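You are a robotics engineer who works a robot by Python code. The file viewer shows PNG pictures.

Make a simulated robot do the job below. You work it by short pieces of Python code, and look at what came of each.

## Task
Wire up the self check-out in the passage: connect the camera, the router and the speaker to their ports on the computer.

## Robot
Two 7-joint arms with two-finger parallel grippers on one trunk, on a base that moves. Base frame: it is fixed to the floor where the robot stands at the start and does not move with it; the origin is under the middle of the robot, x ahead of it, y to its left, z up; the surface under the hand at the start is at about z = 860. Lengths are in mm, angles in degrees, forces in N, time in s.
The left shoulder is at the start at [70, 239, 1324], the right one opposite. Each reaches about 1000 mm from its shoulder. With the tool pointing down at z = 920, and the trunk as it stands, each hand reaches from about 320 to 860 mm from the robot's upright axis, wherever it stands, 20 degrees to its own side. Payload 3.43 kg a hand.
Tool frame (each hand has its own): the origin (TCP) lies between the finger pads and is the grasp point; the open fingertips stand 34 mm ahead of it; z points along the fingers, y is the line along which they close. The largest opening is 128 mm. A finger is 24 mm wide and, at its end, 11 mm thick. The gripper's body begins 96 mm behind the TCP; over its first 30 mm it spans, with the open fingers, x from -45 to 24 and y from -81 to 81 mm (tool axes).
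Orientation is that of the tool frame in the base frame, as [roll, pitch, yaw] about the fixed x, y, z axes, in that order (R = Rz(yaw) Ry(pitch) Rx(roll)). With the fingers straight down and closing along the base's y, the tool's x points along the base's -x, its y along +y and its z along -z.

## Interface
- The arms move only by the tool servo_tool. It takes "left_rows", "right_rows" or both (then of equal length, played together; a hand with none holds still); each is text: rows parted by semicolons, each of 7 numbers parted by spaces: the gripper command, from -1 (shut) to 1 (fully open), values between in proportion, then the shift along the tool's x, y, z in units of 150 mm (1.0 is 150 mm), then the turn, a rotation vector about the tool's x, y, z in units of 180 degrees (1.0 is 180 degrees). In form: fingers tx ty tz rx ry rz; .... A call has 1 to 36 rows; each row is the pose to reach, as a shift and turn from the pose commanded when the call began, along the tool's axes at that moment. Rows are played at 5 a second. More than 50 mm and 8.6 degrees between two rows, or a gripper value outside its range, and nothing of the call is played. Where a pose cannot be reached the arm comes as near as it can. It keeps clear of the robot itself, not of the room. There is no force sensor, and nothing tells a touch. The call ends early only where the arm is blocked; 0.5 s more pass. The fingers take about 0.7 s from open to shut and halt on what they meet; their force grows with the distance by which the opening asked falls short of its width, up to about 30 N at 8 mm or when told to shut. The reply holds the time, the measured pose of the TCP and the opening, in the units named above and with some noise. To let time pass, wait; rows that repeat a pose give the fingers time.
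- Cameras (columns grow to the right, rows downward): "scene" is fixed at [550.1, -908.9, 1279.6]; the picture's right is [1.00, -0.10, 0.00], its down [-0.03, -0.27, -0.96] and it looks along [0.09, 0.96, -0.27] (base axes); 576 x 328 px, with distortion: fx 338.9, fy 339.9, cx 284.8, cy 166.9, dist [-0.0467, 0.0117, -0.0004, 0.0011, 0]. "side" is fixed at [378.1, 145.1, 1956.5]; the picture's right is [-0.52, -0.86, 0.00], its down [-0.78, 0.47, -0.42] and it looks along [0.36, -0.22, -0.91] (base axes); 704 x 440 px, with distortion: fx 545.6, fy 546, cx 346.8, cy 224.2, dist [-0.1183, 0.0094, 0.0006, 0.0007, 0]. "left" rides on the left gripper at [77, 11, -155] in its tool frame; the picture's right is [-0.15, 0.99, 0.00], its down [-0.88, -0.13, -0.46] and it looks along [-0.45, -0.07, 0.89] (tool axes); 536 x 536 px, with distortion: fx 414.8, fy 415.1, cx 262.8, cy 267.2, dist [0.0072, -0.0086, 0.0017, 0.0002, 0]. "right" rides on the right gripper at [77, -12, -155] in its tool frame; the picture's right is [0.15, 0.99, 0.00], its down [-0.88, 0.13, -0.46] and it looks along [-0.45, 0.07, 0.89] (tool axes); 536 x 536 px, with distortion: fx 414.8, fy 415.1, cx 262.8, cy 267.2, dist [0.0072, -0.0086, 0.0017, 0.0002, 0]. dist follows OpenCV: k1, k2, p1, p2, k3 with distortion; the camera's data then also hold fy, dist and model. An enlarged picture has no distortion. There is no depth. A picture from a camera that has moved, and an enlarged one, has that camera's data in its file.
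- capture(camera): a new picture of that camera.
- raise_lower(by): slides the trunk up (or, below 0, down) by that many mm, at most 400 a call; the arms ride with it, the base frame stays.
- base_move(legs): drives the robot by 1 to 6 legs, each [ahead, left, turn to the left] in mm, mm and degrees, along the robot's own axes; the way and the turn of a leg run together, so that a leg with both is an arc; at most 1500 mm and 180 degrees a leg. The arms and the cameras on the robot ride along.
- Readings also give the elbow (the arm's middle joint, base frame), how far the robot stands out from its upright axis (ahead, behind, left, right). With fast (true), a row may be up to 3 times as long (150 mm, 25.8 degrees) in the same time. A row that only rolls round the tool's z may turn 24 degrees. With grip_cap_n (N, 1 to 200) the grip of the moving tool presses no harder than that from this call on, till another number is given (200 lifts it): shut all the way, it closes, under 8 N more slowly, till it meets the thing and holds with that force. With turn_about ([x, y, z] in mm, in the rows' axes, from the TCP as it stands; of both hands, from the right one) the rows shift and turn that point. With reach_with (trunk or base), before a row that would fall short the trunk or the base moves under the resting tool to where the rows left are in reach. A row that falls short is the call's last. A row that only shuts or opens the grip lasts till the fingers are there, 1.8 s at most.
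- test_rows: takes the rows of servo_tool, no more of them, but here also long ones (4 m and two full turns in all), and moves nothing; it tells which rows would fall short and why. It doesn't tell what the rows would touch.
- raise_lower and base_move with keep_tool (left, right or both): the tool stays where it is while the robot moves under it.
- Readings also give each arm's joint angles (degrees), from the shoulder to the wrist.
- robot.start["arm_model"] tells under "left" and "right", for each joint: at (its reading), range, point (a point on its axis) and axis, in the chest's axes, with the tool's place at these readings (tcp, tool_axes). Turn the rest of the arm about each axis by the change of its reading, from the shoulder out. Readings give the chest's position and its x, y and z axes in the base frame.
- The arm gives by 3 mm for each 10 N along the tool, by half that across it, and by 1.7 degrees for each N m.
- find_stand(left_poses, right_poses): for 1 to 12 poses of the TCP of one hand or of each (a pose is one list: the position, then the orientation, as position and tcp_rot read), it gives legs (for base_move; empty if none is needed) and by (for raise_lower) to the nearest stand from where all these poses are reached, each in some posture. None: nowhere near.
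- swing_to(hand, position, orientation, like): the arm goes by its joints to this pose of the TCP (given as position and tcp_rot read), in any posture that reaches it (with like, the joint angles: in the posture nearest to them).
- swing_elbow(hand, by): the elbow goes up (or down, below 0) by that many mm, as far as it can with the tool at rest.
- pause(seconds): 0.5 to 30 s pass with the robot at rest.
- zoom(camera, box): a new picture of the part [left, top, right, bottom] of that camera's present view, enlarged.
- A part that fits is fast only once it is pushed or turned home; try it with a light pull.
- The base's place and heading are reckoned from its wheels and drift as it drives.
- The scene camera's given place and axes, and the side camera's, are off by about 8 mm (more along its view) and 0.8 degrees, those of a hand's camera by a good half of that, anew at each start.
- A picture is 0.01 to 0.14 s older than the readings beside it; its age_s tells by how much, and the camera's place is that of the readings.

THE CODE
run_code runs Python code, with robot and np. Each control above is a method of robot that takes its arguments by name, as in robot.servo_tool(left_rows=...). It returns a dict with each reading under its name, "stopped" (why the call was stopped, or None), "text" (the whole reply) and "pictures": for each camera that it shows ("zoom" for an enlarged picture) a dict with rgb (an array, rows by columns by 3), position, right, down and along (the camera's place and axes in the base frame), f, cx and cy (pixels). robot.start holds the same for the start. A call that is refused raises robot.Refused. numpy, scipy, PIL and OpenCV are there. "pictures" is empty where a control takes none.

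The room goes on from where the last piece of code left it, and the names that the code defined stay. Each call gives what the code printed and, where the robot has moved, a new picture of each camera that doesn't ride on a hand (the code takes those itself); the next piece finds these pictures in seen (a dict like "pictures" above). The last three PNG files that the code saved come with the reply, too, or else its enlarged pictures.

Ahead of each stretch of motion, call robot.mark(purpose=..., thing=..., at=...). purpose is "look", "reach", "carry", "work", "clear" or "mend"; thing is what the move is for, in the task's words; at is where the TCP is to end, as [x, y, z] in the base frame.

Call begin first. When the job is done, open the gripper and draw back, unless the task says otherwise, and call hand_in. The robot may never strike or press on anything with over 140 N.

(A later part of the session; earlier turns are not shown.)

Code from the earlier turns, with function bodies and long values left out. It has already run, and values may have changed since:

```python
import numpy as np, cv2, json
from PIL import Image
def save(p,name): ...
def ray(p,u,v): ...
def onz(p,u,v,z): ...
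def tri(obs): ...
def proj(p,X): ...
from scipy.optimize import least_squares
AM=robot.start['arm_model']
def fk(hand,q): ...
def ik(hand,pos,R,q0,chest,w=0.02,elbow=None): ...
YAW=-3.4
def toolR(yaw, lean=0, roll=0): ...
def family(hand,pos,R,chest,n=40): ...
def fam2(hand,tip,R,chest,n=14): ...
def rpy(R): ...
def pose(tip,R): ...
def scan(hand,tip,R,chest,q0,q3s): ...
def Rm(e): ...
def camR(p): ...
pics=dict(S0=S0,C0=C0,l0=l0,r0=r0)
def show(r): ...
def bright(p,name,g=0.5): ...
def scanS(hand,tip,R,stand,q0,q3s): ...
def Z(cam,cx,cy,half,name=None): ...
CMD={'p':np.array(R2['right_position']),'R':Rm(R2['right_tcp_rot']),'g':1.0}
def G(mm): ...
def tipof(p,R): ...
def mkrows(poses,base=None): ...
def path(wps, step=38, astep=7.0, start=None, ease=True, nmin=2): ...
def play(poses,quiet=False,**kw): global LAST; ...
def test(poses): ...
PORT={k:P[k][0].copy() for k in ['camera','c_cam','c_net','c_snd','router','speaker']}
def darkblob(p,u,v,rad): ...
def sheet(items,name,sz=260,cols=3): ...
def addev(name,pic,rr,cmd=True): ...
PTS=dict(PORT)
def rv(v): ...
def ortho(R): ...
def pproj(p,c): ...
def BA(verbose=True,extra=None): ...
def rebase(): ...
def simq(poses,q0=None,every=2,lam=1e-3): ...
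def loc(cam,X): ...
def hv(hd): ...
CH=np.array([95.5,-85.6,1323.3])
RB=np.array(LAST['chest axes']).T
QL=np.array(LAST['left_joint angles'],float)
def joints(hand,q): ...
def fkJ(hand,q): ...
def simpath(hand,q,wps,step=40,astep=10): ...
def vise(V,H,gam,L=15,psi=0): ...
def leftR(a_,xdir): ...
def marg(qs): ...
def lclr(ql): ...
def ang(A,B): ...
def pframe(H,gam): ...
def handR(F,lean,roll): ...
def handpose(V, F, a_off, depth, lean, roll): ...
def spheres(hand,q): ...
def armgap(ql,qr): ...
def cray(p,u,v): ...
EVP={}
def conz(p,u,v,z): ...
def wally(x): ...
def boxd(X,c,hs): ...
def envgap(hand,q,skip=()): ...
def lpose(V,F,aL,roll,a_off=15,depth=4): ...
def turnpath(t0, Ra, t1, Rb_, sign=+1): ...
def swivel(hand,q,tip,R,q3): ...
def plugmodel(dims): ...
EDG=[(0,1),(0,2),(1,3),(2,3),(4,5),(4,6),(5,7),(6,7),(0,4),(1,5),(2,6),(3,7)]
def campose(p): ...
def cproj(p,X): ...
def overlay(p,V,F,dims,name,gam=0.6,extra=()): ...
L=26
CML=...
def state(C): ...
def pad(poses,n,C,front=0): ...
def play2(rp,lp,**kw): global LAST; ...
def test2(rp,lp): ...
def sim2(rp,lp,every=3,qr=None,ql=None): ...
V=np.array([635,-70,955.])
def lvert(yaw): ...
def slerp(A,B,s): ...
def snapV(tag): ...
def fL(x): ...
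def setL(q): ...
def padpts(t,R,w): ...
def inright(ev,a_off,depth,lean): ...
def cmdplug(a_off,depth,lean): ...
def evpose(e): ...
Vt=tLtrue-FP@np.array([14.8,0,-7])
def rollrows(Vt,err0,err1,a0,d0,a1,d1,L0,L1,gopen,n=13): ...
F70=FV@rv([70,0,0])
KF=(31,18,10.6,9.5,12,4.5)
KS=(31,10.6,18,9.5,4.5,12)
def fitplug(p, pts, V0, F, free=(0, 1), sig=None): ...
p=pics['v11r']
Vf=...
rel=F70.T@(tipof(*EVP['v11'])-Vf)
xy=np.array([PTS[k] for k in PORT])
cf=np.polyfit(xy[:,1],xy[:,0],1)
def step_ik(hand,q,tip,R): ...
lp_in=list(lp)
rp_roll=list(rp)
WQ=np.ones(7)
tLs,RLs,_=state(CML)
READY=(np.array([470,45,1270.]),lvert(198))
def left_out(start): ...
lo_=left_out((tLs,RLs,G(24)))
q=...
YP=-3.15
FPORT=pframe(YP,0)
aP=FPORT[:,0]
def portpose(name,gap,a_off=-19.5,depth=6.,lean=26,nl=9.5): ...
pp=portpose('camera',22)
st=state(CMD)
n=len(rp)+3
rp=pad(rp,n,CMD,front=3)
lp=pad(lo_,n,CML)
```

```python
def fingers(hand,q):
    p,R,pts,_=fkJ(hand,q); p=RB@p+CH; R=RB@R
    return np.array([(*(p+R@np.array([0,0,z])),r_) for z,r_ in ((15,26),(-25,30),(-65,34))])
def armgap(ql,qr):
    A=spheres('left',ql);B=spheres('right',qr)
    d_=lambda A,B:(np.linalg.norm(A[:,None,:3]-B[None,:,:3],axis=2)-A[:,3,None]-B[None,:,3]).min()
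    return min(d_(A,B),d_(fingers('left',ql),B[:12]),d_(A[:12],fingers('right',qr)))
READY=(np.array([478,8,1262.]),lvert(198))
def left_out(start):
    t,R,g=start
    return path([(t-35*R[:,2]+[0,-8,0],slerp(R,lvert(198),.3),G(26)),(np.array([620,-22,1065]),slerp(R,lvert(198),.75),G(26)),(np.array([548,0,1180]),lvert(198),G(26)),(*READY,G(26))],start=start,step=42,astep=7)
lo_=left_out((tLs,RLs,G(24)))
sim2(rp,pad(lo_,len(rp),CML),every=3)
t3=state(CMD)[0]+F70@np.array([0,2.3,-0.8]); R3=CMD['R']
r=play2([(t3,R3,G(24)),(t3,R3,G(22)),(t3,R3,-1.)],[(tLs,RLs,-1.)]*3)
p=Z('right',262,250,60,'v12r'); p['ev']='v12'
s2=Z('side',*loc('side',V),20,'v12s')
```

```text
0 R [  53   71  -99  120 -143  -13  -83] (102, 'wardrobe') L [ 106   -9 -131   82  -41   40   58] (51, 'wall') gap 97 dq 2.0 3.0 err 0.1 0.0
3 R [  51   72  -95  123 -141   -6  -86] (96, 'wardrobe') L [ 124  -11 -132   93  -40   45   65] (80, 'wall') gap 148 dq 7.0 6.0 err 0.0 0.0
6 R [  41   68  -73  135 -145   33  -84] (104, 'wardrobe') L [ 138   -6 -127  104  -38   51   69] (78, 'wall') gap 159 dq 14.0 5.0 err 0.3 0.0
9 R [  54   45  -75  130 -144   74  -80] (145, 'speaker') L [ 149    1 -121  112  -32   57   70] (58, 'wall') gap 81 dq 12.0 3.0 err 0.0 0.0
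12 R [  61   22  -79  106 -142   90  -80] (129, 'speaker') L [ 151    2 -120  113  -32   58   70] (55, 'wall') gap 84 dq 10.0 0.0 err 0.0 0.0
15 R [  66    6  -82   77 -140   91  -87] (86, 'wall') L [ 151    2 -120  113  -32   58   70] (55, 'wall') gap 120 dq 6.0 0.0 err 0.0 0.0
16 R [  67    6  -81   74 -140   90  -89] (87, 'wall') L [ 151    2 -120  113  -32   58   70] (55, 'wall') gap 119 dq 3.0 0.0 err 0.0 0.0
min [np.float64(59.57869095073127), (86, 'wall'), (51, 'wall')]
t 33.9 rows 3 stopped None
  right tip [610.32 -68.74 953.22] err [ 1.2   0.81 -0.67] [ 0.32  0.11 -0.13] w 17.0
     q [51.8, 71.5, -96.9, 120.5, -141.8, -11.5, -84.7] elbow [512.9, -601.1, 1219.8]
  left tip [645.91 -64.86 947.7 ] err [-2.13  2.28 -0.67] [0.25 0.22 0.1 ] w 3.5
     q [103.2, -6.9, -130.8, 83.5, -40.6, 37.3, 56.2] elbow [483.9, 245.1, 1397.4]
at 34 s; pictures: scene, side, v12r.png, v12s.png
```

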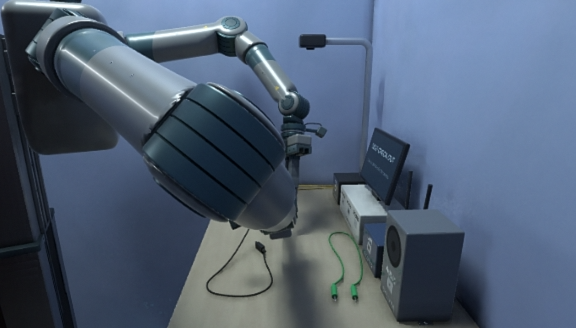

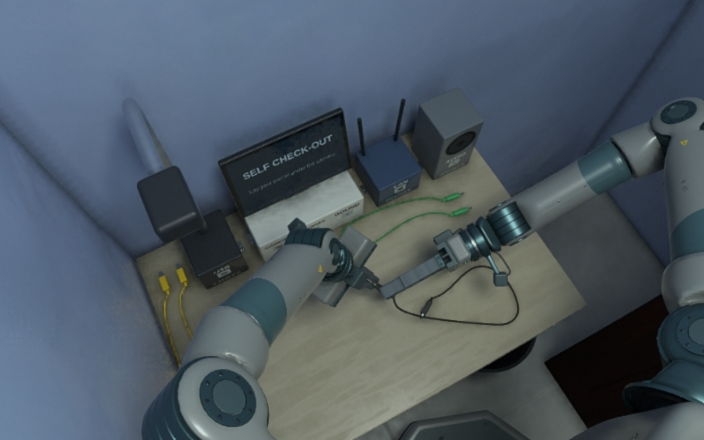

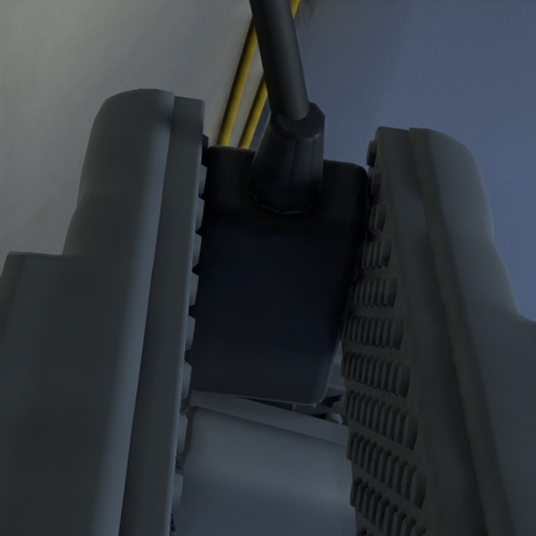

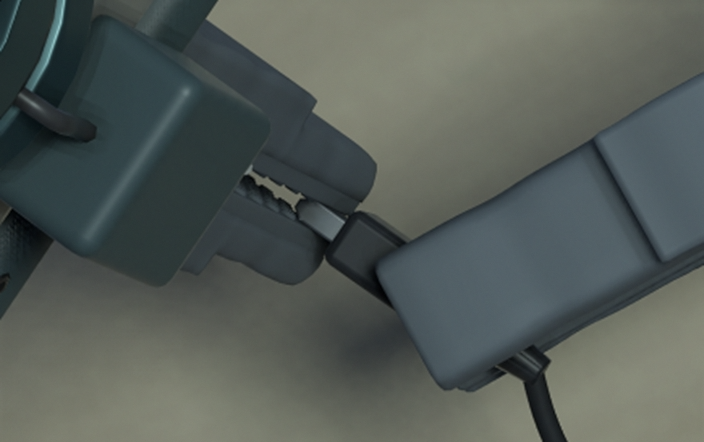

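```python
addev('v12',pics['v12r'],LAST); evpose('v12'); print(F70.T@(tipof(*EVP['v12'])-Vf))
st=state(CMD)
rp=path([(*handpose(Vt+[-8,-4,0],pframe(19,0),-19.5,6,L,55),-1.),(*handpose(np.array([690,40,945]),pframe(8,0),-19.5,6,L,20),-1.),(*portpose('camera',50),-1.),(*pp,-1.)],step=36,astep=7)
n=len(rp)+4; rp=pad(rp,n,CMD,front=4); lp=pad([(tLs,RLs,G(24))]+lo_,n,CML)
robot.mark(purpose='carry',thing="camera lead: first black USB plug to the camera's USB port",at=list(pp[0]-34*pp[1][:,2]))
r=play2(rp,lp)
r13=robot.capture(camera='right')['pictures']['right']; save(r13,'r13.png')
p=Z('right',255,280,60,'i13r'); p['ev']='i13'; addev('i13',p,LAST); evpose('i13'); print(EVP['i13'][0]-CMD['p'])
s=Z('scene',*loc('scene',PTS['camera']-15*aP),16,'i13c'); s['ev']='c'
```

```text
[-19.4   -0.75  -6.71]
t 39.2 rows 18 stopped None
  right tip [781.13 180.99 897.97] err [3.29 2.5  0.68] [-0.01 -0.1  -0.35] w 17.0
     q [67.3, 6.4, -81.8, 75.0, -139.4, 90.2, -87.6] elbow [620.1, -150.5, 1162.0]
  left tip [ 476.09    7.17 1261.2 ] err [-1.7 -0.7 -0.8] [-0.22  0.35  0.2 ] w 26.6
     q [147.2, 4.4, -115.4, 113.4, -36.3, 60.4, 76.4] elbow [294.7, 256.2, 1673.6]
[2.79 2.28 0.73]
at 39 s; pictures: scene, side, r13.png, i13r.png, i13c.png
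```

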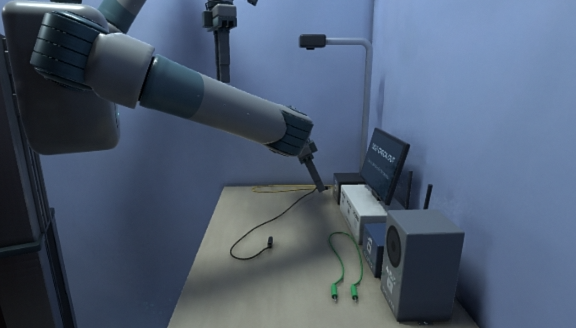

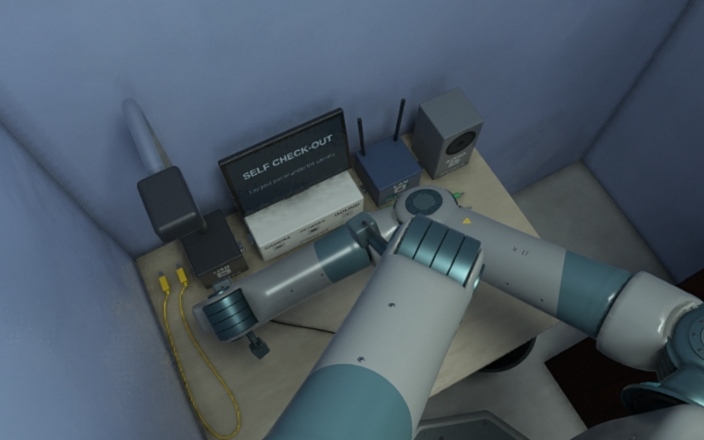

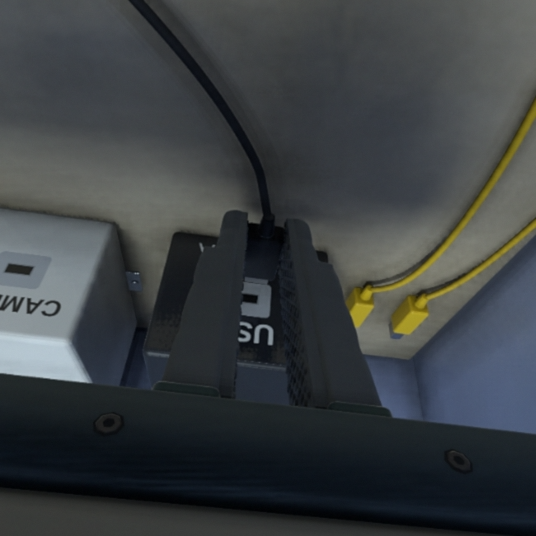

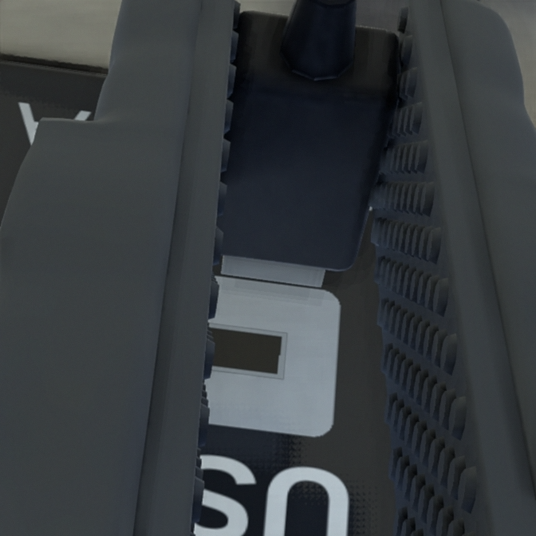

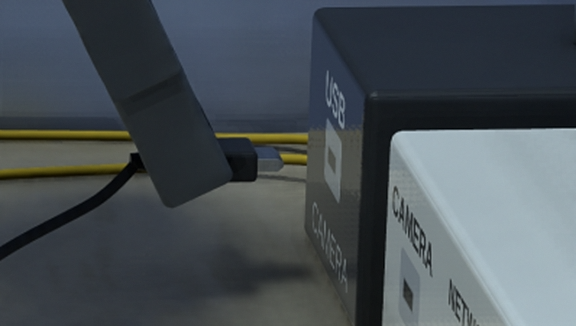

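```python
p=Z('right',42,269,42,'i13b'); p['ev']='i13'
p=Z('right',255,290,30,'i13d'); p['ev']='i13'
p=Z('right',388,305,48,'i13y'); p['ev']='i13'
```

```text
at 39 s; pictures: i13b.png, i13d.png, i13y.png
```

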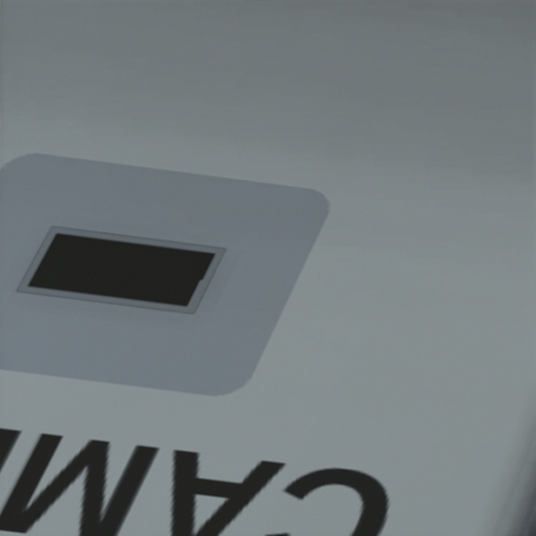

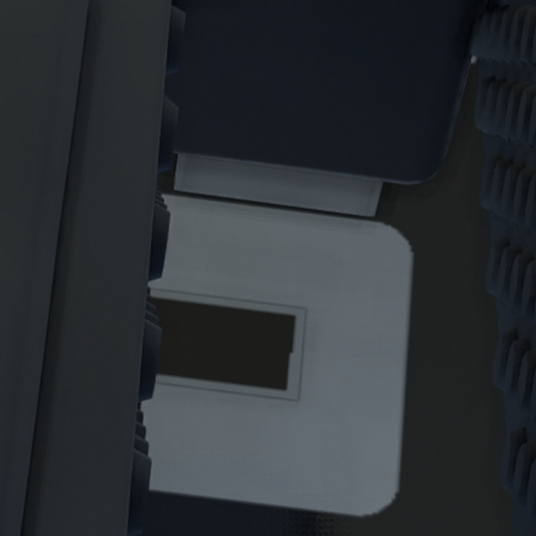

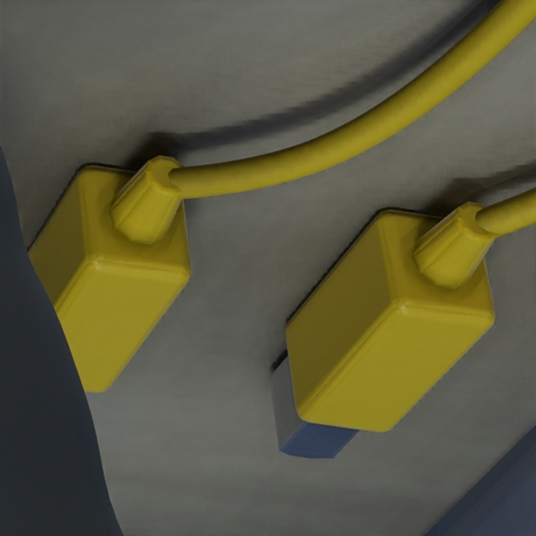

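```python
def crop(p,box,name,scale=4,gam=0.6,marks=(),lines=(),grid=10):
    x0,y0,x1,y1=box; im=(255*(p['rgb'][y0:y1,x0:x1]/255.)**gam).astype(np.uint8)
    im=cv2.resize(im,None,fx=scale,fy=scale,interpolation=cv2.INTER_CUBIC).copy()
    T=lambda uv:(int(round(16*((uv[0]-x0+.5)*scale-.5))),int(round(16*((uv[1]-y0+.5)*scale-.5))))
    if grid:
        for x in range((x0//grid+1)*grid,x1,grid):
            X=T((x,0))[0]//16; cv2.line(im,(X,0),(X,6),(255,255,0),1)
            if x%(2*grid)==0: cv2.putText(im,str(x),(X-12,18),0,.38,(255,255,0),1)
        for y in range((y0//grid+1)*grid,y1,grid):
            Y=T((0,y))[1]//16; cv2.line(im,(0,Y),(6,Y),(255,255,0),1)
            if y%(2*grid)==0: cv2.putText(im,str(y),(8,Y+4),0,.38,(255,255,0),1)
    for a_,b_,col in lines: cv2.line(im,T(a_),T(b_),col,1,cv2.LINE_AA,4)
    for m_ in marks: cv2.drawMarker(im,(T(m_)[0]//16,T(m_)[1]//16),(255,0,0),cv2.MARKER_CROSS,9,1)
    if name: Image.fromarray(im).save(name)
    return im
def onface(p,u,v,P0):
    o,d_=cray(p,u,v); return o+d_*((P0-o)@aP)/(d_@aP)
p=pics['i13b']
for cs in ([(57,233),(215,253),(187,306),(28,286)],[(52,226),(227,249),(194,314),(17,291)]):
    X=np.array([FPORT.T@(onface(p,u,v,PTS['c_cam'])-PTS['c_cam']) for u,v in cs]); print(X.mean(0),X[1]-X[0],X[2]-X[3],X[3]-X[0],X[2]-X[1])
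p=pics['i13d']
print([FPORT.T@(onface(p,u,v,PTS['camera'])-PTS['camera']) for u,v in [(296,316),(287,390),(307,308),(300,401)]])
crop(pics['i13c'],(150,115,360,220),'c1.png',scale=5)
```

```text
[ 0.   -1.88 -0.8 ] [-0.   13.47 -0.03] [-0.   13.35 -0.02] [ 0.   -0.01  5.76] [-0.   -0.13  5.76]
[ 0.   -1.8  -0.77] [-0.   14.98  0.05] [-0.   14.86  0.05] [-0.    0.04  7.05] [-0.   -0.07  7.05]
[array([-0.  ,  5.86, -2.97]), array([0.  , 5.7 , 2.69]), array([ 0.  ,  6.53, -3.7 ]), array([-0.  ,  6.6 ,  3.39])]
at 39 s; pictures: c1.png
```

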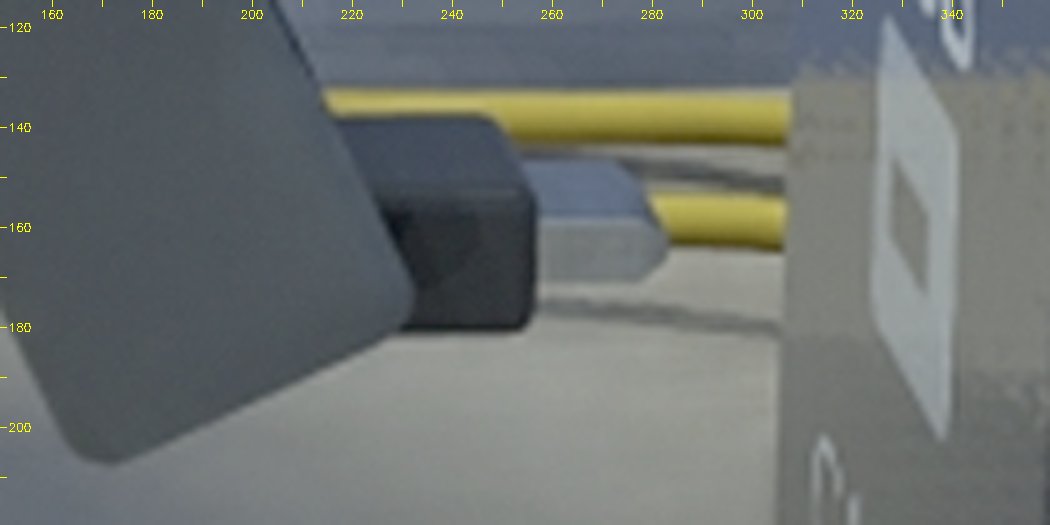

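```python
def relfit(ev,port,lean,prior,hand_plug,hand_port,scene_plug,scene_port,ph,ps,verbose=True):
    # returns port centre in the plug's frame; hand_*/scene_*: lists of (model point,u,v)
    t,R=EVP[ev]; F0=R@np.diag([-1.,1,-1])@rv([0,lean,0]); V0=tipof(t,R)-F0@np.array(prior)
    def un(x): return V0+F0@x[:3],F0@rv([0,x[3],x[9]]),PTS[port]+FPORT@x[4:7],x[7:9]
    def f(x):
        Vp,F,Pp,off=un(x); r=[x[:3]/np.array([1.2,.3,1.2]),x[3:4]/1.5,x[9:10]/.5,x[4:7]/2.0,off/4]
        for m_,u,v in hand_plug: r.append((cproj(ph,Vp+F@np.array(m_))-(u,v))/(2.*ph['f']/3700))
        for m_,u,v in hand_port: r.append((cproj(ph,Pp+FPORT@np.array(m_))-(u,v))/(2.*ph['f']/3700))
        for m_,u,v in scene_plug: r.append((cproj(ps,Vp+F@np.array(m_))+off-(u,v))/.8)
        for m_,u,v in scene_port: r.append((cproj(ps,Pp+FPORT@np.array(m_))+off-(u,v))/.8)
        return np.concatenate(r)
    s=least_squares(f,np.zeros(10)); Vp,F,Pp,off=un(s.x)
    if verbose: print('x',s.x,'\nres',s.fun[10:])
    rel=FPORT.T@(Pp-Vp); print('port - plug face (port axes)',rel,'plug axis',FPORT.T@F[:,0]*57.3,'roll',np.degrees(F[2,1]))
    return dict(V=Vp,F=F,P=Pp,off=off,rel=rel,grip=F0.T@(tipof(t,R)-Vp))
ph=pics['i13d']; ps=pics['i13c']
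fit=relfit('i13','camera',26,[-19.4,0,-6.7],
   [((7.2,-6,2.25),174,190),((7.2,6,2.25),375,217)],[((0,6.65,-2.85),296,316),((0,6.65,2.85),287,390),((0,7.42,-3.52),307,308),((0,7.42,3.52),300,401)],
   [((7.2,-6,2.25),277,157.7),((7.2,-6,-2.25),277,170.8),((7.2,6,2.25),271.5,146),((9.5,-4.7,0),283.3,163.3)],
   [((0,6.65,2.85),328,145.5),((0,-6.65,2.85),335.3,158),((0,-6.65,-2.85),335.3,173),((0,6.65,-2.85),328,161)],ph,ps)
print(fit['grip'])
def wire(p,V,F,dims,off=(0,0)):
    out=[]
    for B,col in zip(plugmodel(dims),[(255,0,0),(0,255,0)]):
        uv=[cproj(p,V+F@x)+off for x in B]; out+=[(uv[i_],uv[j_],col) for i_,j_ in EDG]
    return out
crop(ps,(110,115,360,220),'c1.png',scale=4,lines=wire(ps,fit['V'],fit['F'],KF,fit['off']),marks=[cproj(ps,X)+fit['off'] for X in padpts(*EVP['i13'],17)])
crop(pics['i13r'],(150,0,450,400),'c2.png',scale=2,lines=wire(pics['i13r'],fit['V'],fit['F'],KF),marks=[cproj(pics['i13r'],fit['P'])])
```

```text
x [ 0.97  0.22 -1.02  0.19 -1.77 -0.99  0.97  4.36 -0.03  0.08] 
res [ 0.18  0.04 -0.54 -0.16 -0.55 -0.35  0.63  0.35  0.24  0.05 -0.25  0.12  0.31  0.21 -0.31 -0.39  0.01  0.35 -0.19 -0.58  0.48 -0.55  0.33 -0.12 -0.51  1.17
 -0.34 -0.09]
port - plug face (port axes) [26.17 -3.46  0.51] plug axis [57.3  -0.24 -0.1 ] roll 0.03398927399824793
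[-20.37  -0.22  -5.68]
at 39 s; pictures: c1.png, c2.png
```

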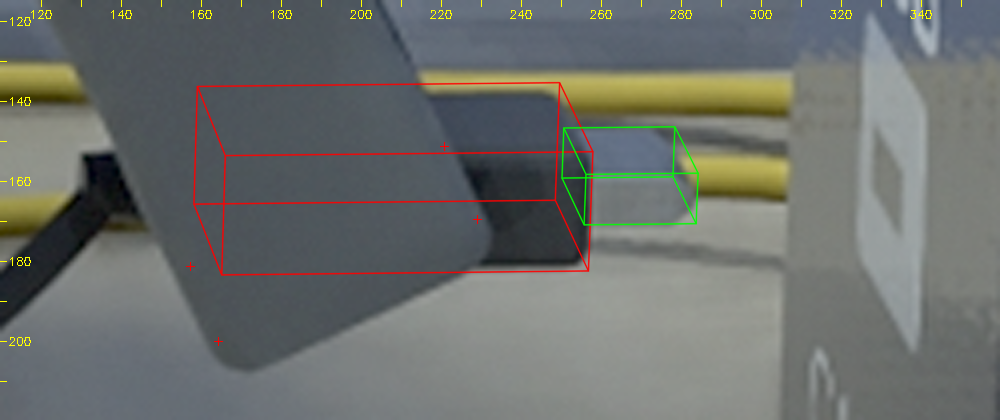

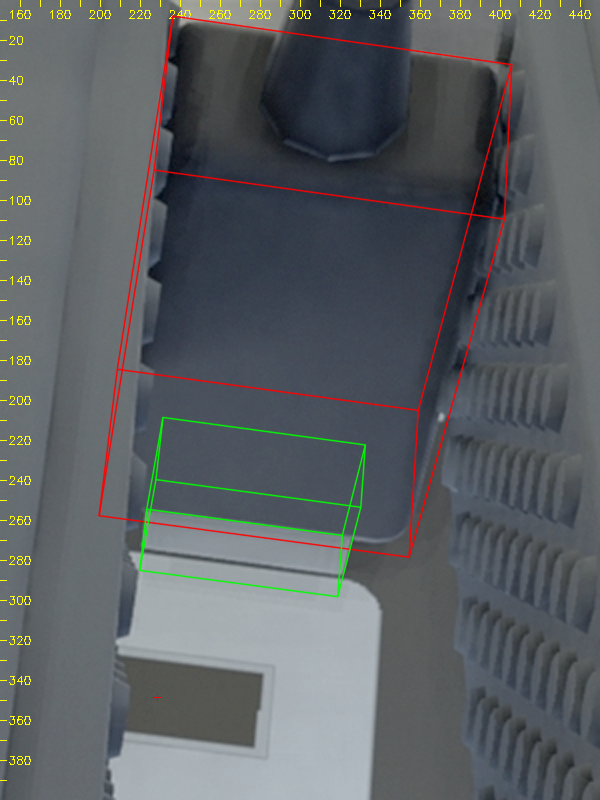

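```python
st=state(CMD); rel=fit['rel']
robot.mark(purpose='work',thing="camera lead: plug into the camera's USB port",at=list(CMD['p']+FPORT@rel))
rows=[(st[0]+FPORT@np.array([x,rel[1]*s,rel[2]*s]),st[1],-1.) for x,s in ((4,.6),(10,1),(13.5,1))]
r=play(rows)
ph=Z('right',255,290,30,'i14d'); ph['ev']='i14'; addev('i14',ph,LAST); evpose('i14'); print(EVP['i14'][0]-CMD['p'])
ps=Z('scene',*loc('scene',PTS['camera']-15*aP),16); ps['ev']='c'; pics['i14c']=ps
crop(ps,(150,115,360,220),'c1.png',scale=5)
```

```text
t 40.4 rows 3 stopped None tip [795.33 175.23 898.07] err [4.2  1.   0.27] [-0.1  -0.09 -0.39] w 17.0
   q [67.7, 6.9, -81.7, 73.4, -139.0, 88.8, -89.1] elbow [623.2, -151.1, 1166.0] chest [97.7, -84.0, 1323.7]
[3.1  0.77 0.38]
at 40 s; pictures: scene, side, i14d.png, c1.png
```

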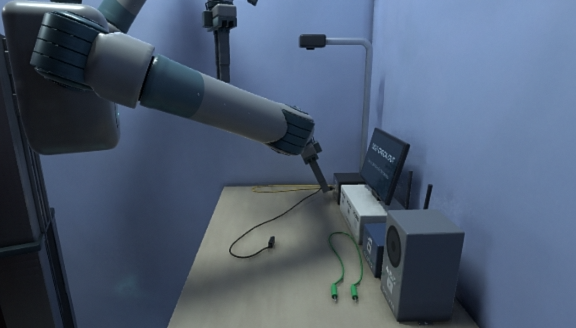

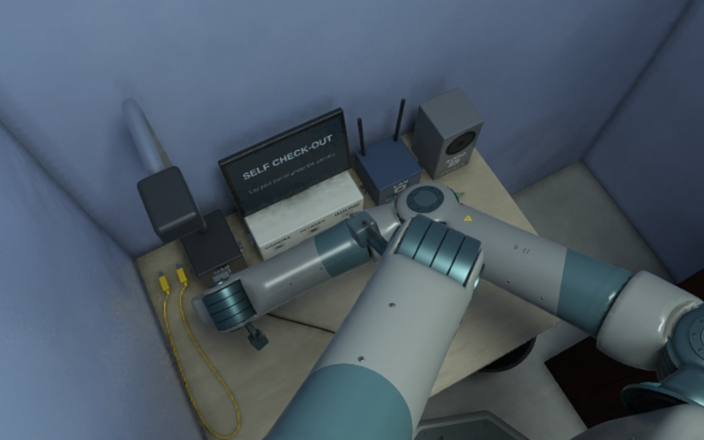

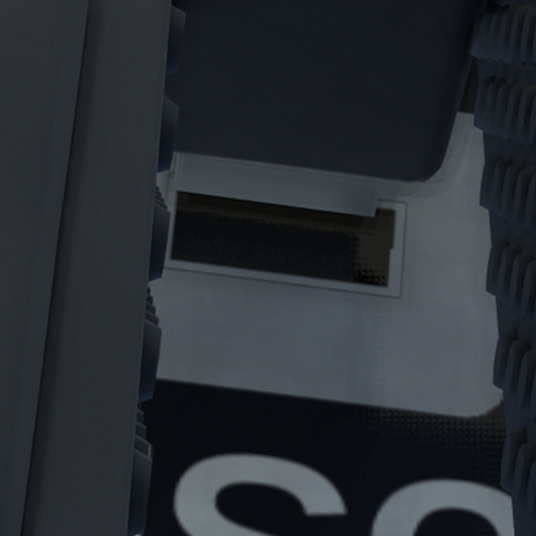

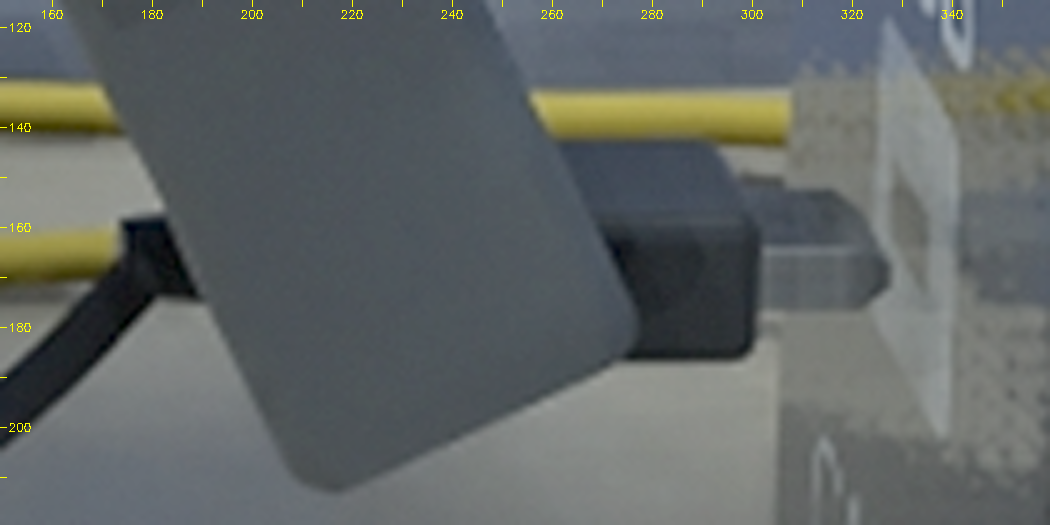

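```python
SCN_CAM=[((0,6.65,2.85),328,145.5),((0,-6.65,2.85),335.3,158),((0,-6.65,-2.85),335.3,173),((0,6.65,-2.85),328,161)]
fit=relfit('i14','camera',26,[-20.3,0,-5.8],
   [((7.2,-6,2.25),174,190),((7.2,6,2.25),375,217)],[((0,6.65,-2.85),393,209),((0,6.65,2.85),388,287),((0,7.42,-3.52),406,202),((0,7.42,3.52),400,297),((0,-6.65,2.85),172,260)],
   [((7.2,-6,2.25),321.5,163.5),((7.2,-6,-2.25),321.5,176.5),((7.2,6,2.25),316,152),((9.5,-4.7,0),327.7,169)],SCN_CAM,ph,ps)
```

```text
x [ 0.95  0.28 -0.74  0.22 -1.34 -1.46  1.26  2.82  0.36  0.04] 
res [ 0.39  0.02 -0.83 -0.2   0.35  0.3   0.09 -0.02  0.34  0.14  0.04  0.42 -0.7  -0.66  0.46  0.2  -0.21 -0.23 -0.41 -0.    0.02 -0.45  0.48 -0.54  0.35 -0.11
 -0.49  1.19 -0.34 -0.07]
port - plug face (port axes) [11.81  0.98  1.23] plug axis [57.3  -0.27 -0.11] roll -0.007757861119133785
at 40 s; pictures: none, as the robot has not moved
```

```python
st=state(CMD); rel=fit['rel']; base=st[0]+FPORT@np.array([0,0.8,1.15])
rows=[(base+aP*x,st[1],-1.) for x in (0.5,3,6,9,12,14.5)]
r=play(rows)
ph=Z('right',255,275,40,'i15d'); ph['ev']='i15'; addev('i15',ph,LAST); evpose('i15'); print(EVP['i15'][0]-CMD['p'])
ps=Z('scene',*loc('scene',PTS['camera']-15*aP),16); ps['ev']='c'; pics['i15c']=ps
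crop(ps,(150,115,360,220),'c1.png',scale=5)
```

```text
t 41.8 rows 6 stopped None tip [802.11 175.75 899.36] err [-3.12  1.3   0.62] [ 0.13  0.69 -0.01] w 17.0
   q [68.1, 6.8, -81.5, 71.5, -138.0, 87.7, -90.8] elbow [619.7, -151.3, 1163.9] chest [96.5, -84.3, 1323.4]
[-4.06  1.81  0.38]
at 42 s; pictures: scene, side, i15d.png, c1.png
```

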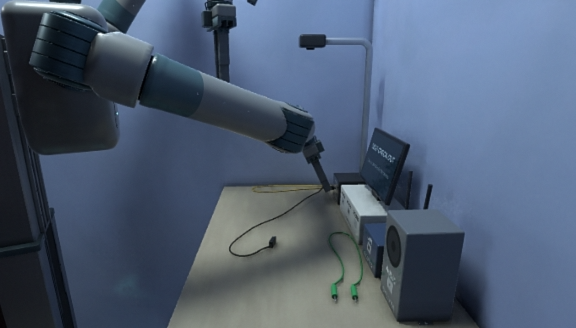

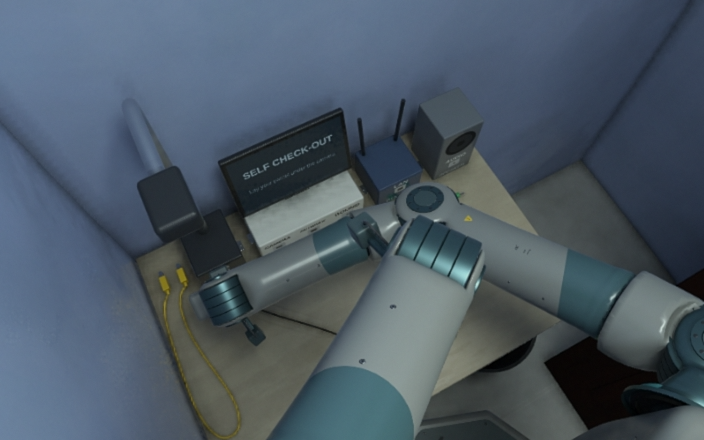

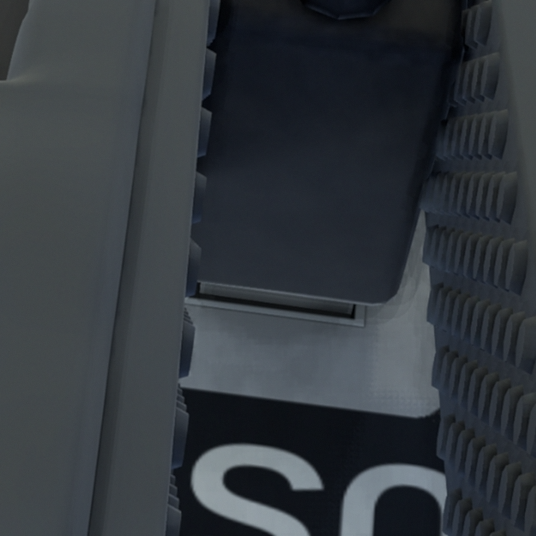

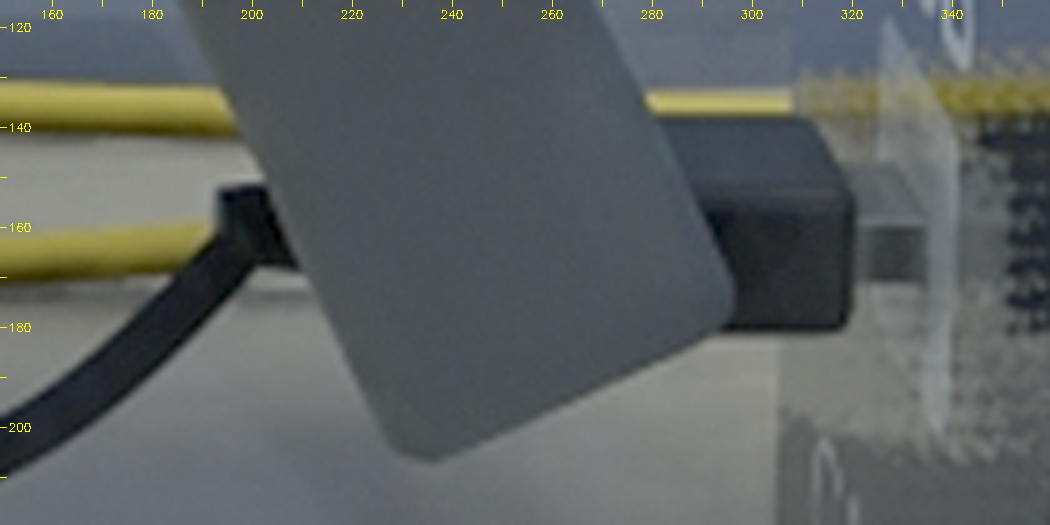

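```python
def gapscene(port,tag,half=16):
    ps=Z('scene',*loc('scene',PTS[port]-15*aP),half); ps['ev']='c'; pics[tag]=ps; return ps
r=play([(base+aP*x,st[1],-1.) for x in (16.5,18.5,18.5)])
ph=Z('right',255,275,40,'i16d'); ph['ev']='i16'; addev('i16',ph,LAST); evpose('i16'); print(EVP['i16'][0]-CMD['p'])
crop(gapscene('camera','i16c'),(150,115,360,220),'c1.png',scale=5)
```

```text
t 42.7 rows 3 stopped None tip [806.65 177.07 900.44] err [-2.52  2.92  1.72] [ 0.05  0.8  -0.15] w 17.0
   q [68.3, 6.6, -81.4, 70.3, -137.7, 87.2, -91.4] elbow [625.4, -148.3, 1168.3] chest [96.4, -84.4, 1323.3]
[-3.21  2.19  1.14]
at 43 s; pictures: scene, side, i16d.png, c1.png
```

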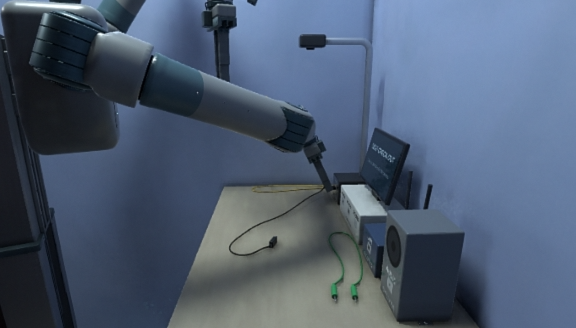

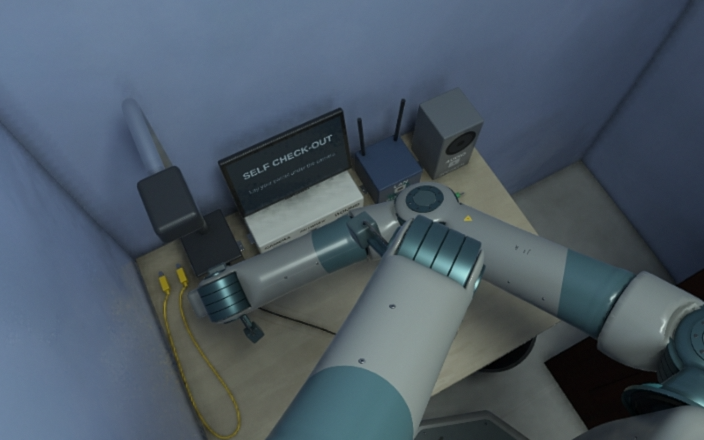

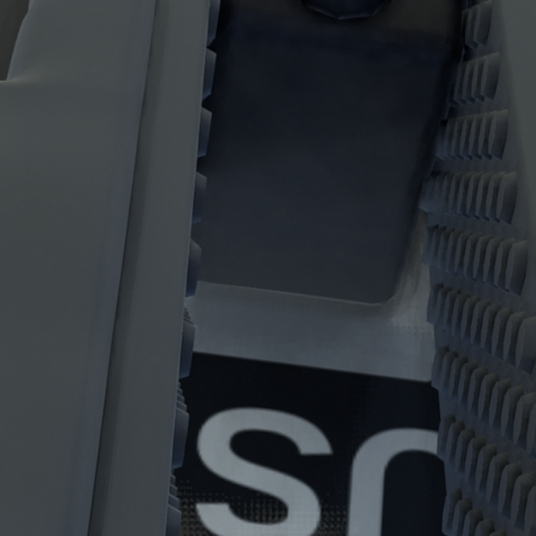

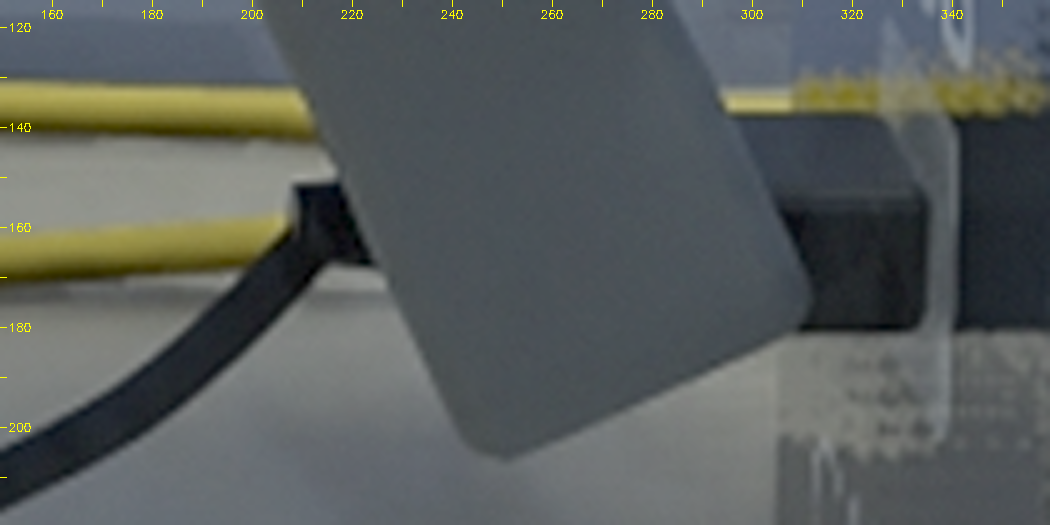

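```python
r=play([(base+aP*x,st[1],-1.) for x in (20.5,20.5)])
c1=crop(gapscene('camera','i17c'),(250,125,360,200),None,scale=5)
r=play([(base+aP*x,st[1],-1.) for x in (14,9.2,9.2)])
c2=crop(gapscene('camera','i18c'),(250,125,360,200),None,scale=5)
Image.fromarray(np.hstack([c1,c2])).save('c1.png')
ph=Z('right',255,275,40,'i18d'); ph['ev']='i18'; addev('i18',ph,LAST); evpose('i18'); print(EVP['i18'][0]-CMD['p'])
p=Z('scene',268,243,30,'k18c')
```

```text
t 43.2 rows 2 stopped None tip [806.7  177.01 900.51] err [-4.42  3.03  1.82] [-0.04  0.9  -0.19] w 17.0
   q [68.3, 6.6, -81.4, 70.1, -137.5, 87.0, -91.6] elbow [625.4, -148.3, 1168.3] chest [94.1, -83.6, 1322.9]
t 44.1 rows 3 stopped None tip [806.25 176.4  898.52] err [ 5.77  1.51 -0.48] [ 0.34 -0.32  0.13] w 17.0
   q [68.2, 7.2, -81.9, 72.4, -138.8, 87.4, -90.1] elbow [624.1, -156.9, 1171.4] chest [99.2, -82.8, 1323.7]
[ 5.71  1.5  -0.6 ]
at 44 s; pictures: scene, side, c1.png, i18d.png, k18c.png
```

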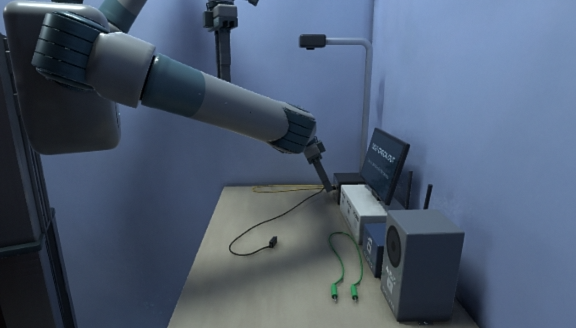

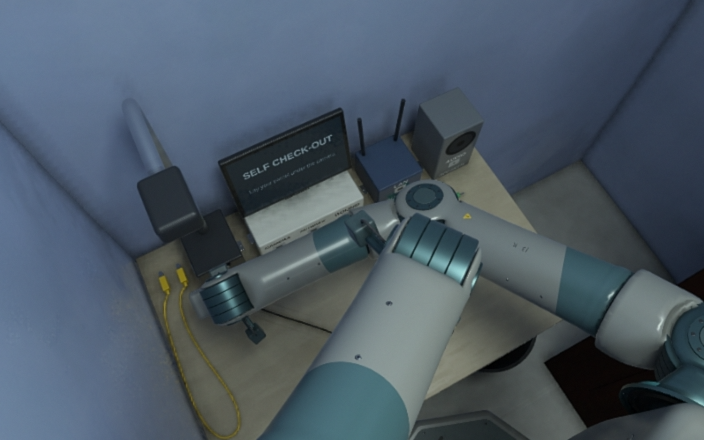

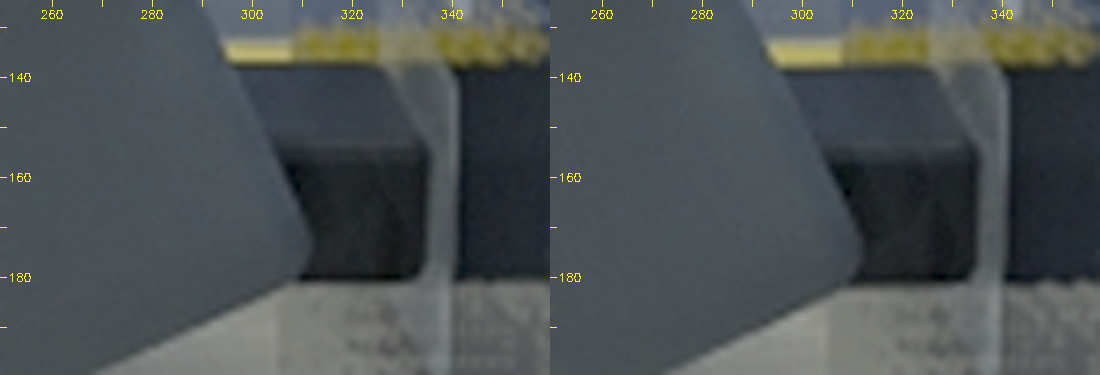

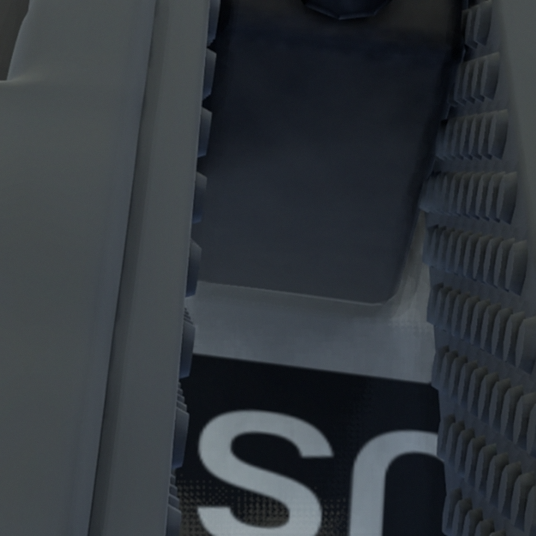

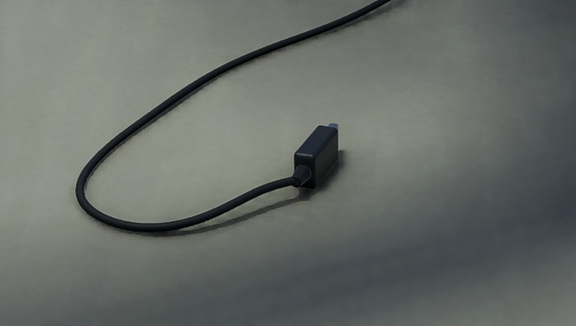

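```python
p=pics['k18c']
X=np.array([conz(p,u,v,876.4) for u,v in [(294,153),(316,155),(339,127),(318,125)]]); dd=X[2]+X[3]-X[0]-X[1]
hd=np.degrees(np.arctan2(dd[1],dd[0])); print(X.mean(0),hd,np.linalg.norm(dd)/2)
Vk=X.mean(0)+15.5*hv(hd); Vk[2]=867.7
overlay(p,Vk,pframe(hd,0),KS,'o1.png')
st=state(CMD); Fk=pframe(hd,0); tk,Rk=handpose(Vk,Fk,-19,2.0,L,0)
hov=(tk-26*Rk[:,2]+[0,0,4],Rk,G(32))
rp=[(st[0]+1.5*aP,st[1],G(30))]+path([(st[0]-30*st[1][:,2]-6*aP,st[1],G(32)),(np.array([690,40,950]),toolR(22,L,0),G(32)),(tk-60*Rk[:,2]+[8,10,5],toolR(hd-6,L,0),G(32)),hov],step=40,astep=7,start=(st[0]+1.5*aP,st[1],G(30)))
sim2(rp,pad([],len(rp),CML)); test(rp)
```

```text
[ 594.69 -123.78  876.4 ] 64.4933021772845 29.90127552608849
0 R [  68    7  -82   71 -138   87  -91] (90, 'wall') L [ 147    4 -116  113  -37   61   76] (32, 'wall') gap 117 dq 2.0 1.0 err 0.1 0.1
3 R [  69   13  -82   89 -136   93  -90] (105, 'head') L [ 147    4 -116  113  -37   61   76] (32, 'wall') gap 107 dq 9.0 0.0 err 0.0 0.1
6 R [  68   30  -83  117 -135   92  -96] (134, 'speaker') L [ 147    4 -116  113  -37   61   76] (32, 'wall') gap 46 dq 8.0 0.0 err 0.0 0.1
9 R [  65   50  -87  136 -137   81 -110] (171, 'speaker') L [ 147    4 -116  113  -37   61   76] (32, 'wall') gap 92 dq 7.0 0.0 err 0.0 0.1
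12 R [  62   67  -92  142 -137   63 -133] (139, 'wardrobe') L [ 147    4 -116  113  -37   61   76] (32, 'wall') gap 184 dq 8.0 0.0 err 0.0 0.1
14 R [  60   66  -94  137 -138   57 -142] (138, 'wardrobe') L [ 147    4 -116  113  -37   61   76] (32, 'wall') gap 205 dq 3.0 0.0 err 0.0 0.1
min [np.float64(43.45672208828964), (89, 'wall'), (32, 'wall')]
15 every row is in reach
at 44 s; pictures: scene, side, o1.png
```

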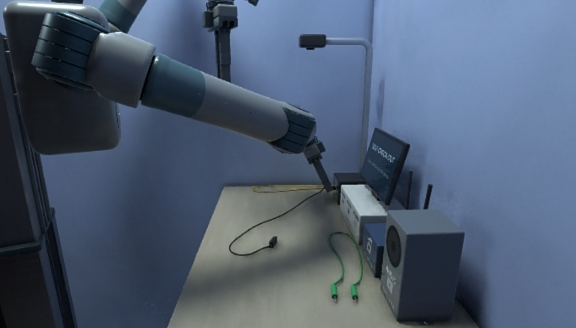

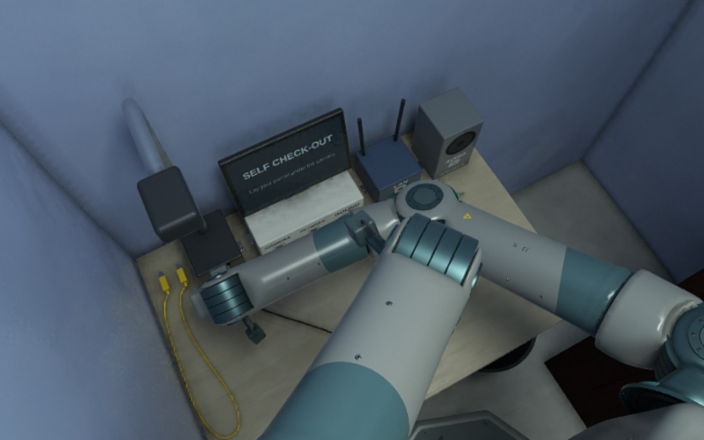

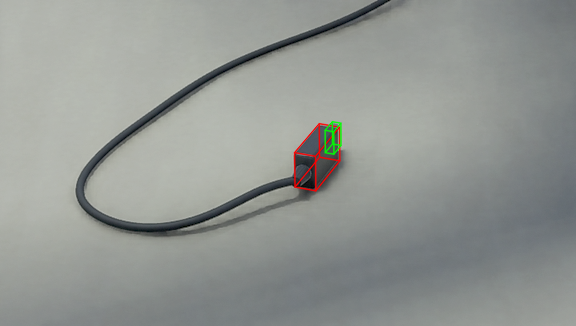

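```python
robot.mark(purpose='clear',thing="camera lead: first black USB plug, seated in the camera's USB port",at=list(CMD['p']-30*st[1][:,2]))
rp=[(st[0],st[1],G(30))]+path([(st[0]-30*st[1][:,2]-6*aP,st[1],G(32)),(np.array([690,40,942]),toolR(22,L,0),G(32)),(tk-60*Rk[:,2]+[8,10,5],toolR(hd-6,L,0),G(32)),hov],step=40,astep=7,start=(st[0],st[1],G(30)))
r=play(rp[:1]); 
robot.mark(purpose='reach',thing='camera lead: second black USB plug',at=list(tk-34*Rk[:,2]))
r=play(rp[1:])
p=Z('right',262,205,60,'k19r'); p['ev']='e19'; addev('e19',p,LAST); evpose('e19'); print(EVP['e19'][0]-CMD['p'])
overlay(p,Vk,Fk,KS,'o1.png')
crop(gapscene('camera','i19c'),(150,115,360,220),'c1.png',scale=4)
```

```text
t 44.9 rows 1 stopped None tip [801.58 175.23 898.29] err [ 1.37  0.51 -0.58] [ 0.1   0.19 -0.01] w 29.8
   q [68.1, 7.0, -81.9, 72.3, -138.4, 87.9, -90.0] elbow [625.4, -151.6, 1164.4] chest [98.1, -83.7, 1321.6]
t 48.5 rows 14 stopped None tip [ 586.53 -136.5   890.87] err [-1.75  0.68 -2.23] [ 0.13  0.04 -0.15] w 31.8
   q [58.9, 66.2, -93.4, 138.1, -139.2, 57.5, -140.8] elbow [546.8, -570.0, 1219.0] chest [97.0, -85.6, 1323.1]
[-2.24  0.33 -1.11]
at 49 s; pictures: scene, side, k19r.png, o1.png, c1.png
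```

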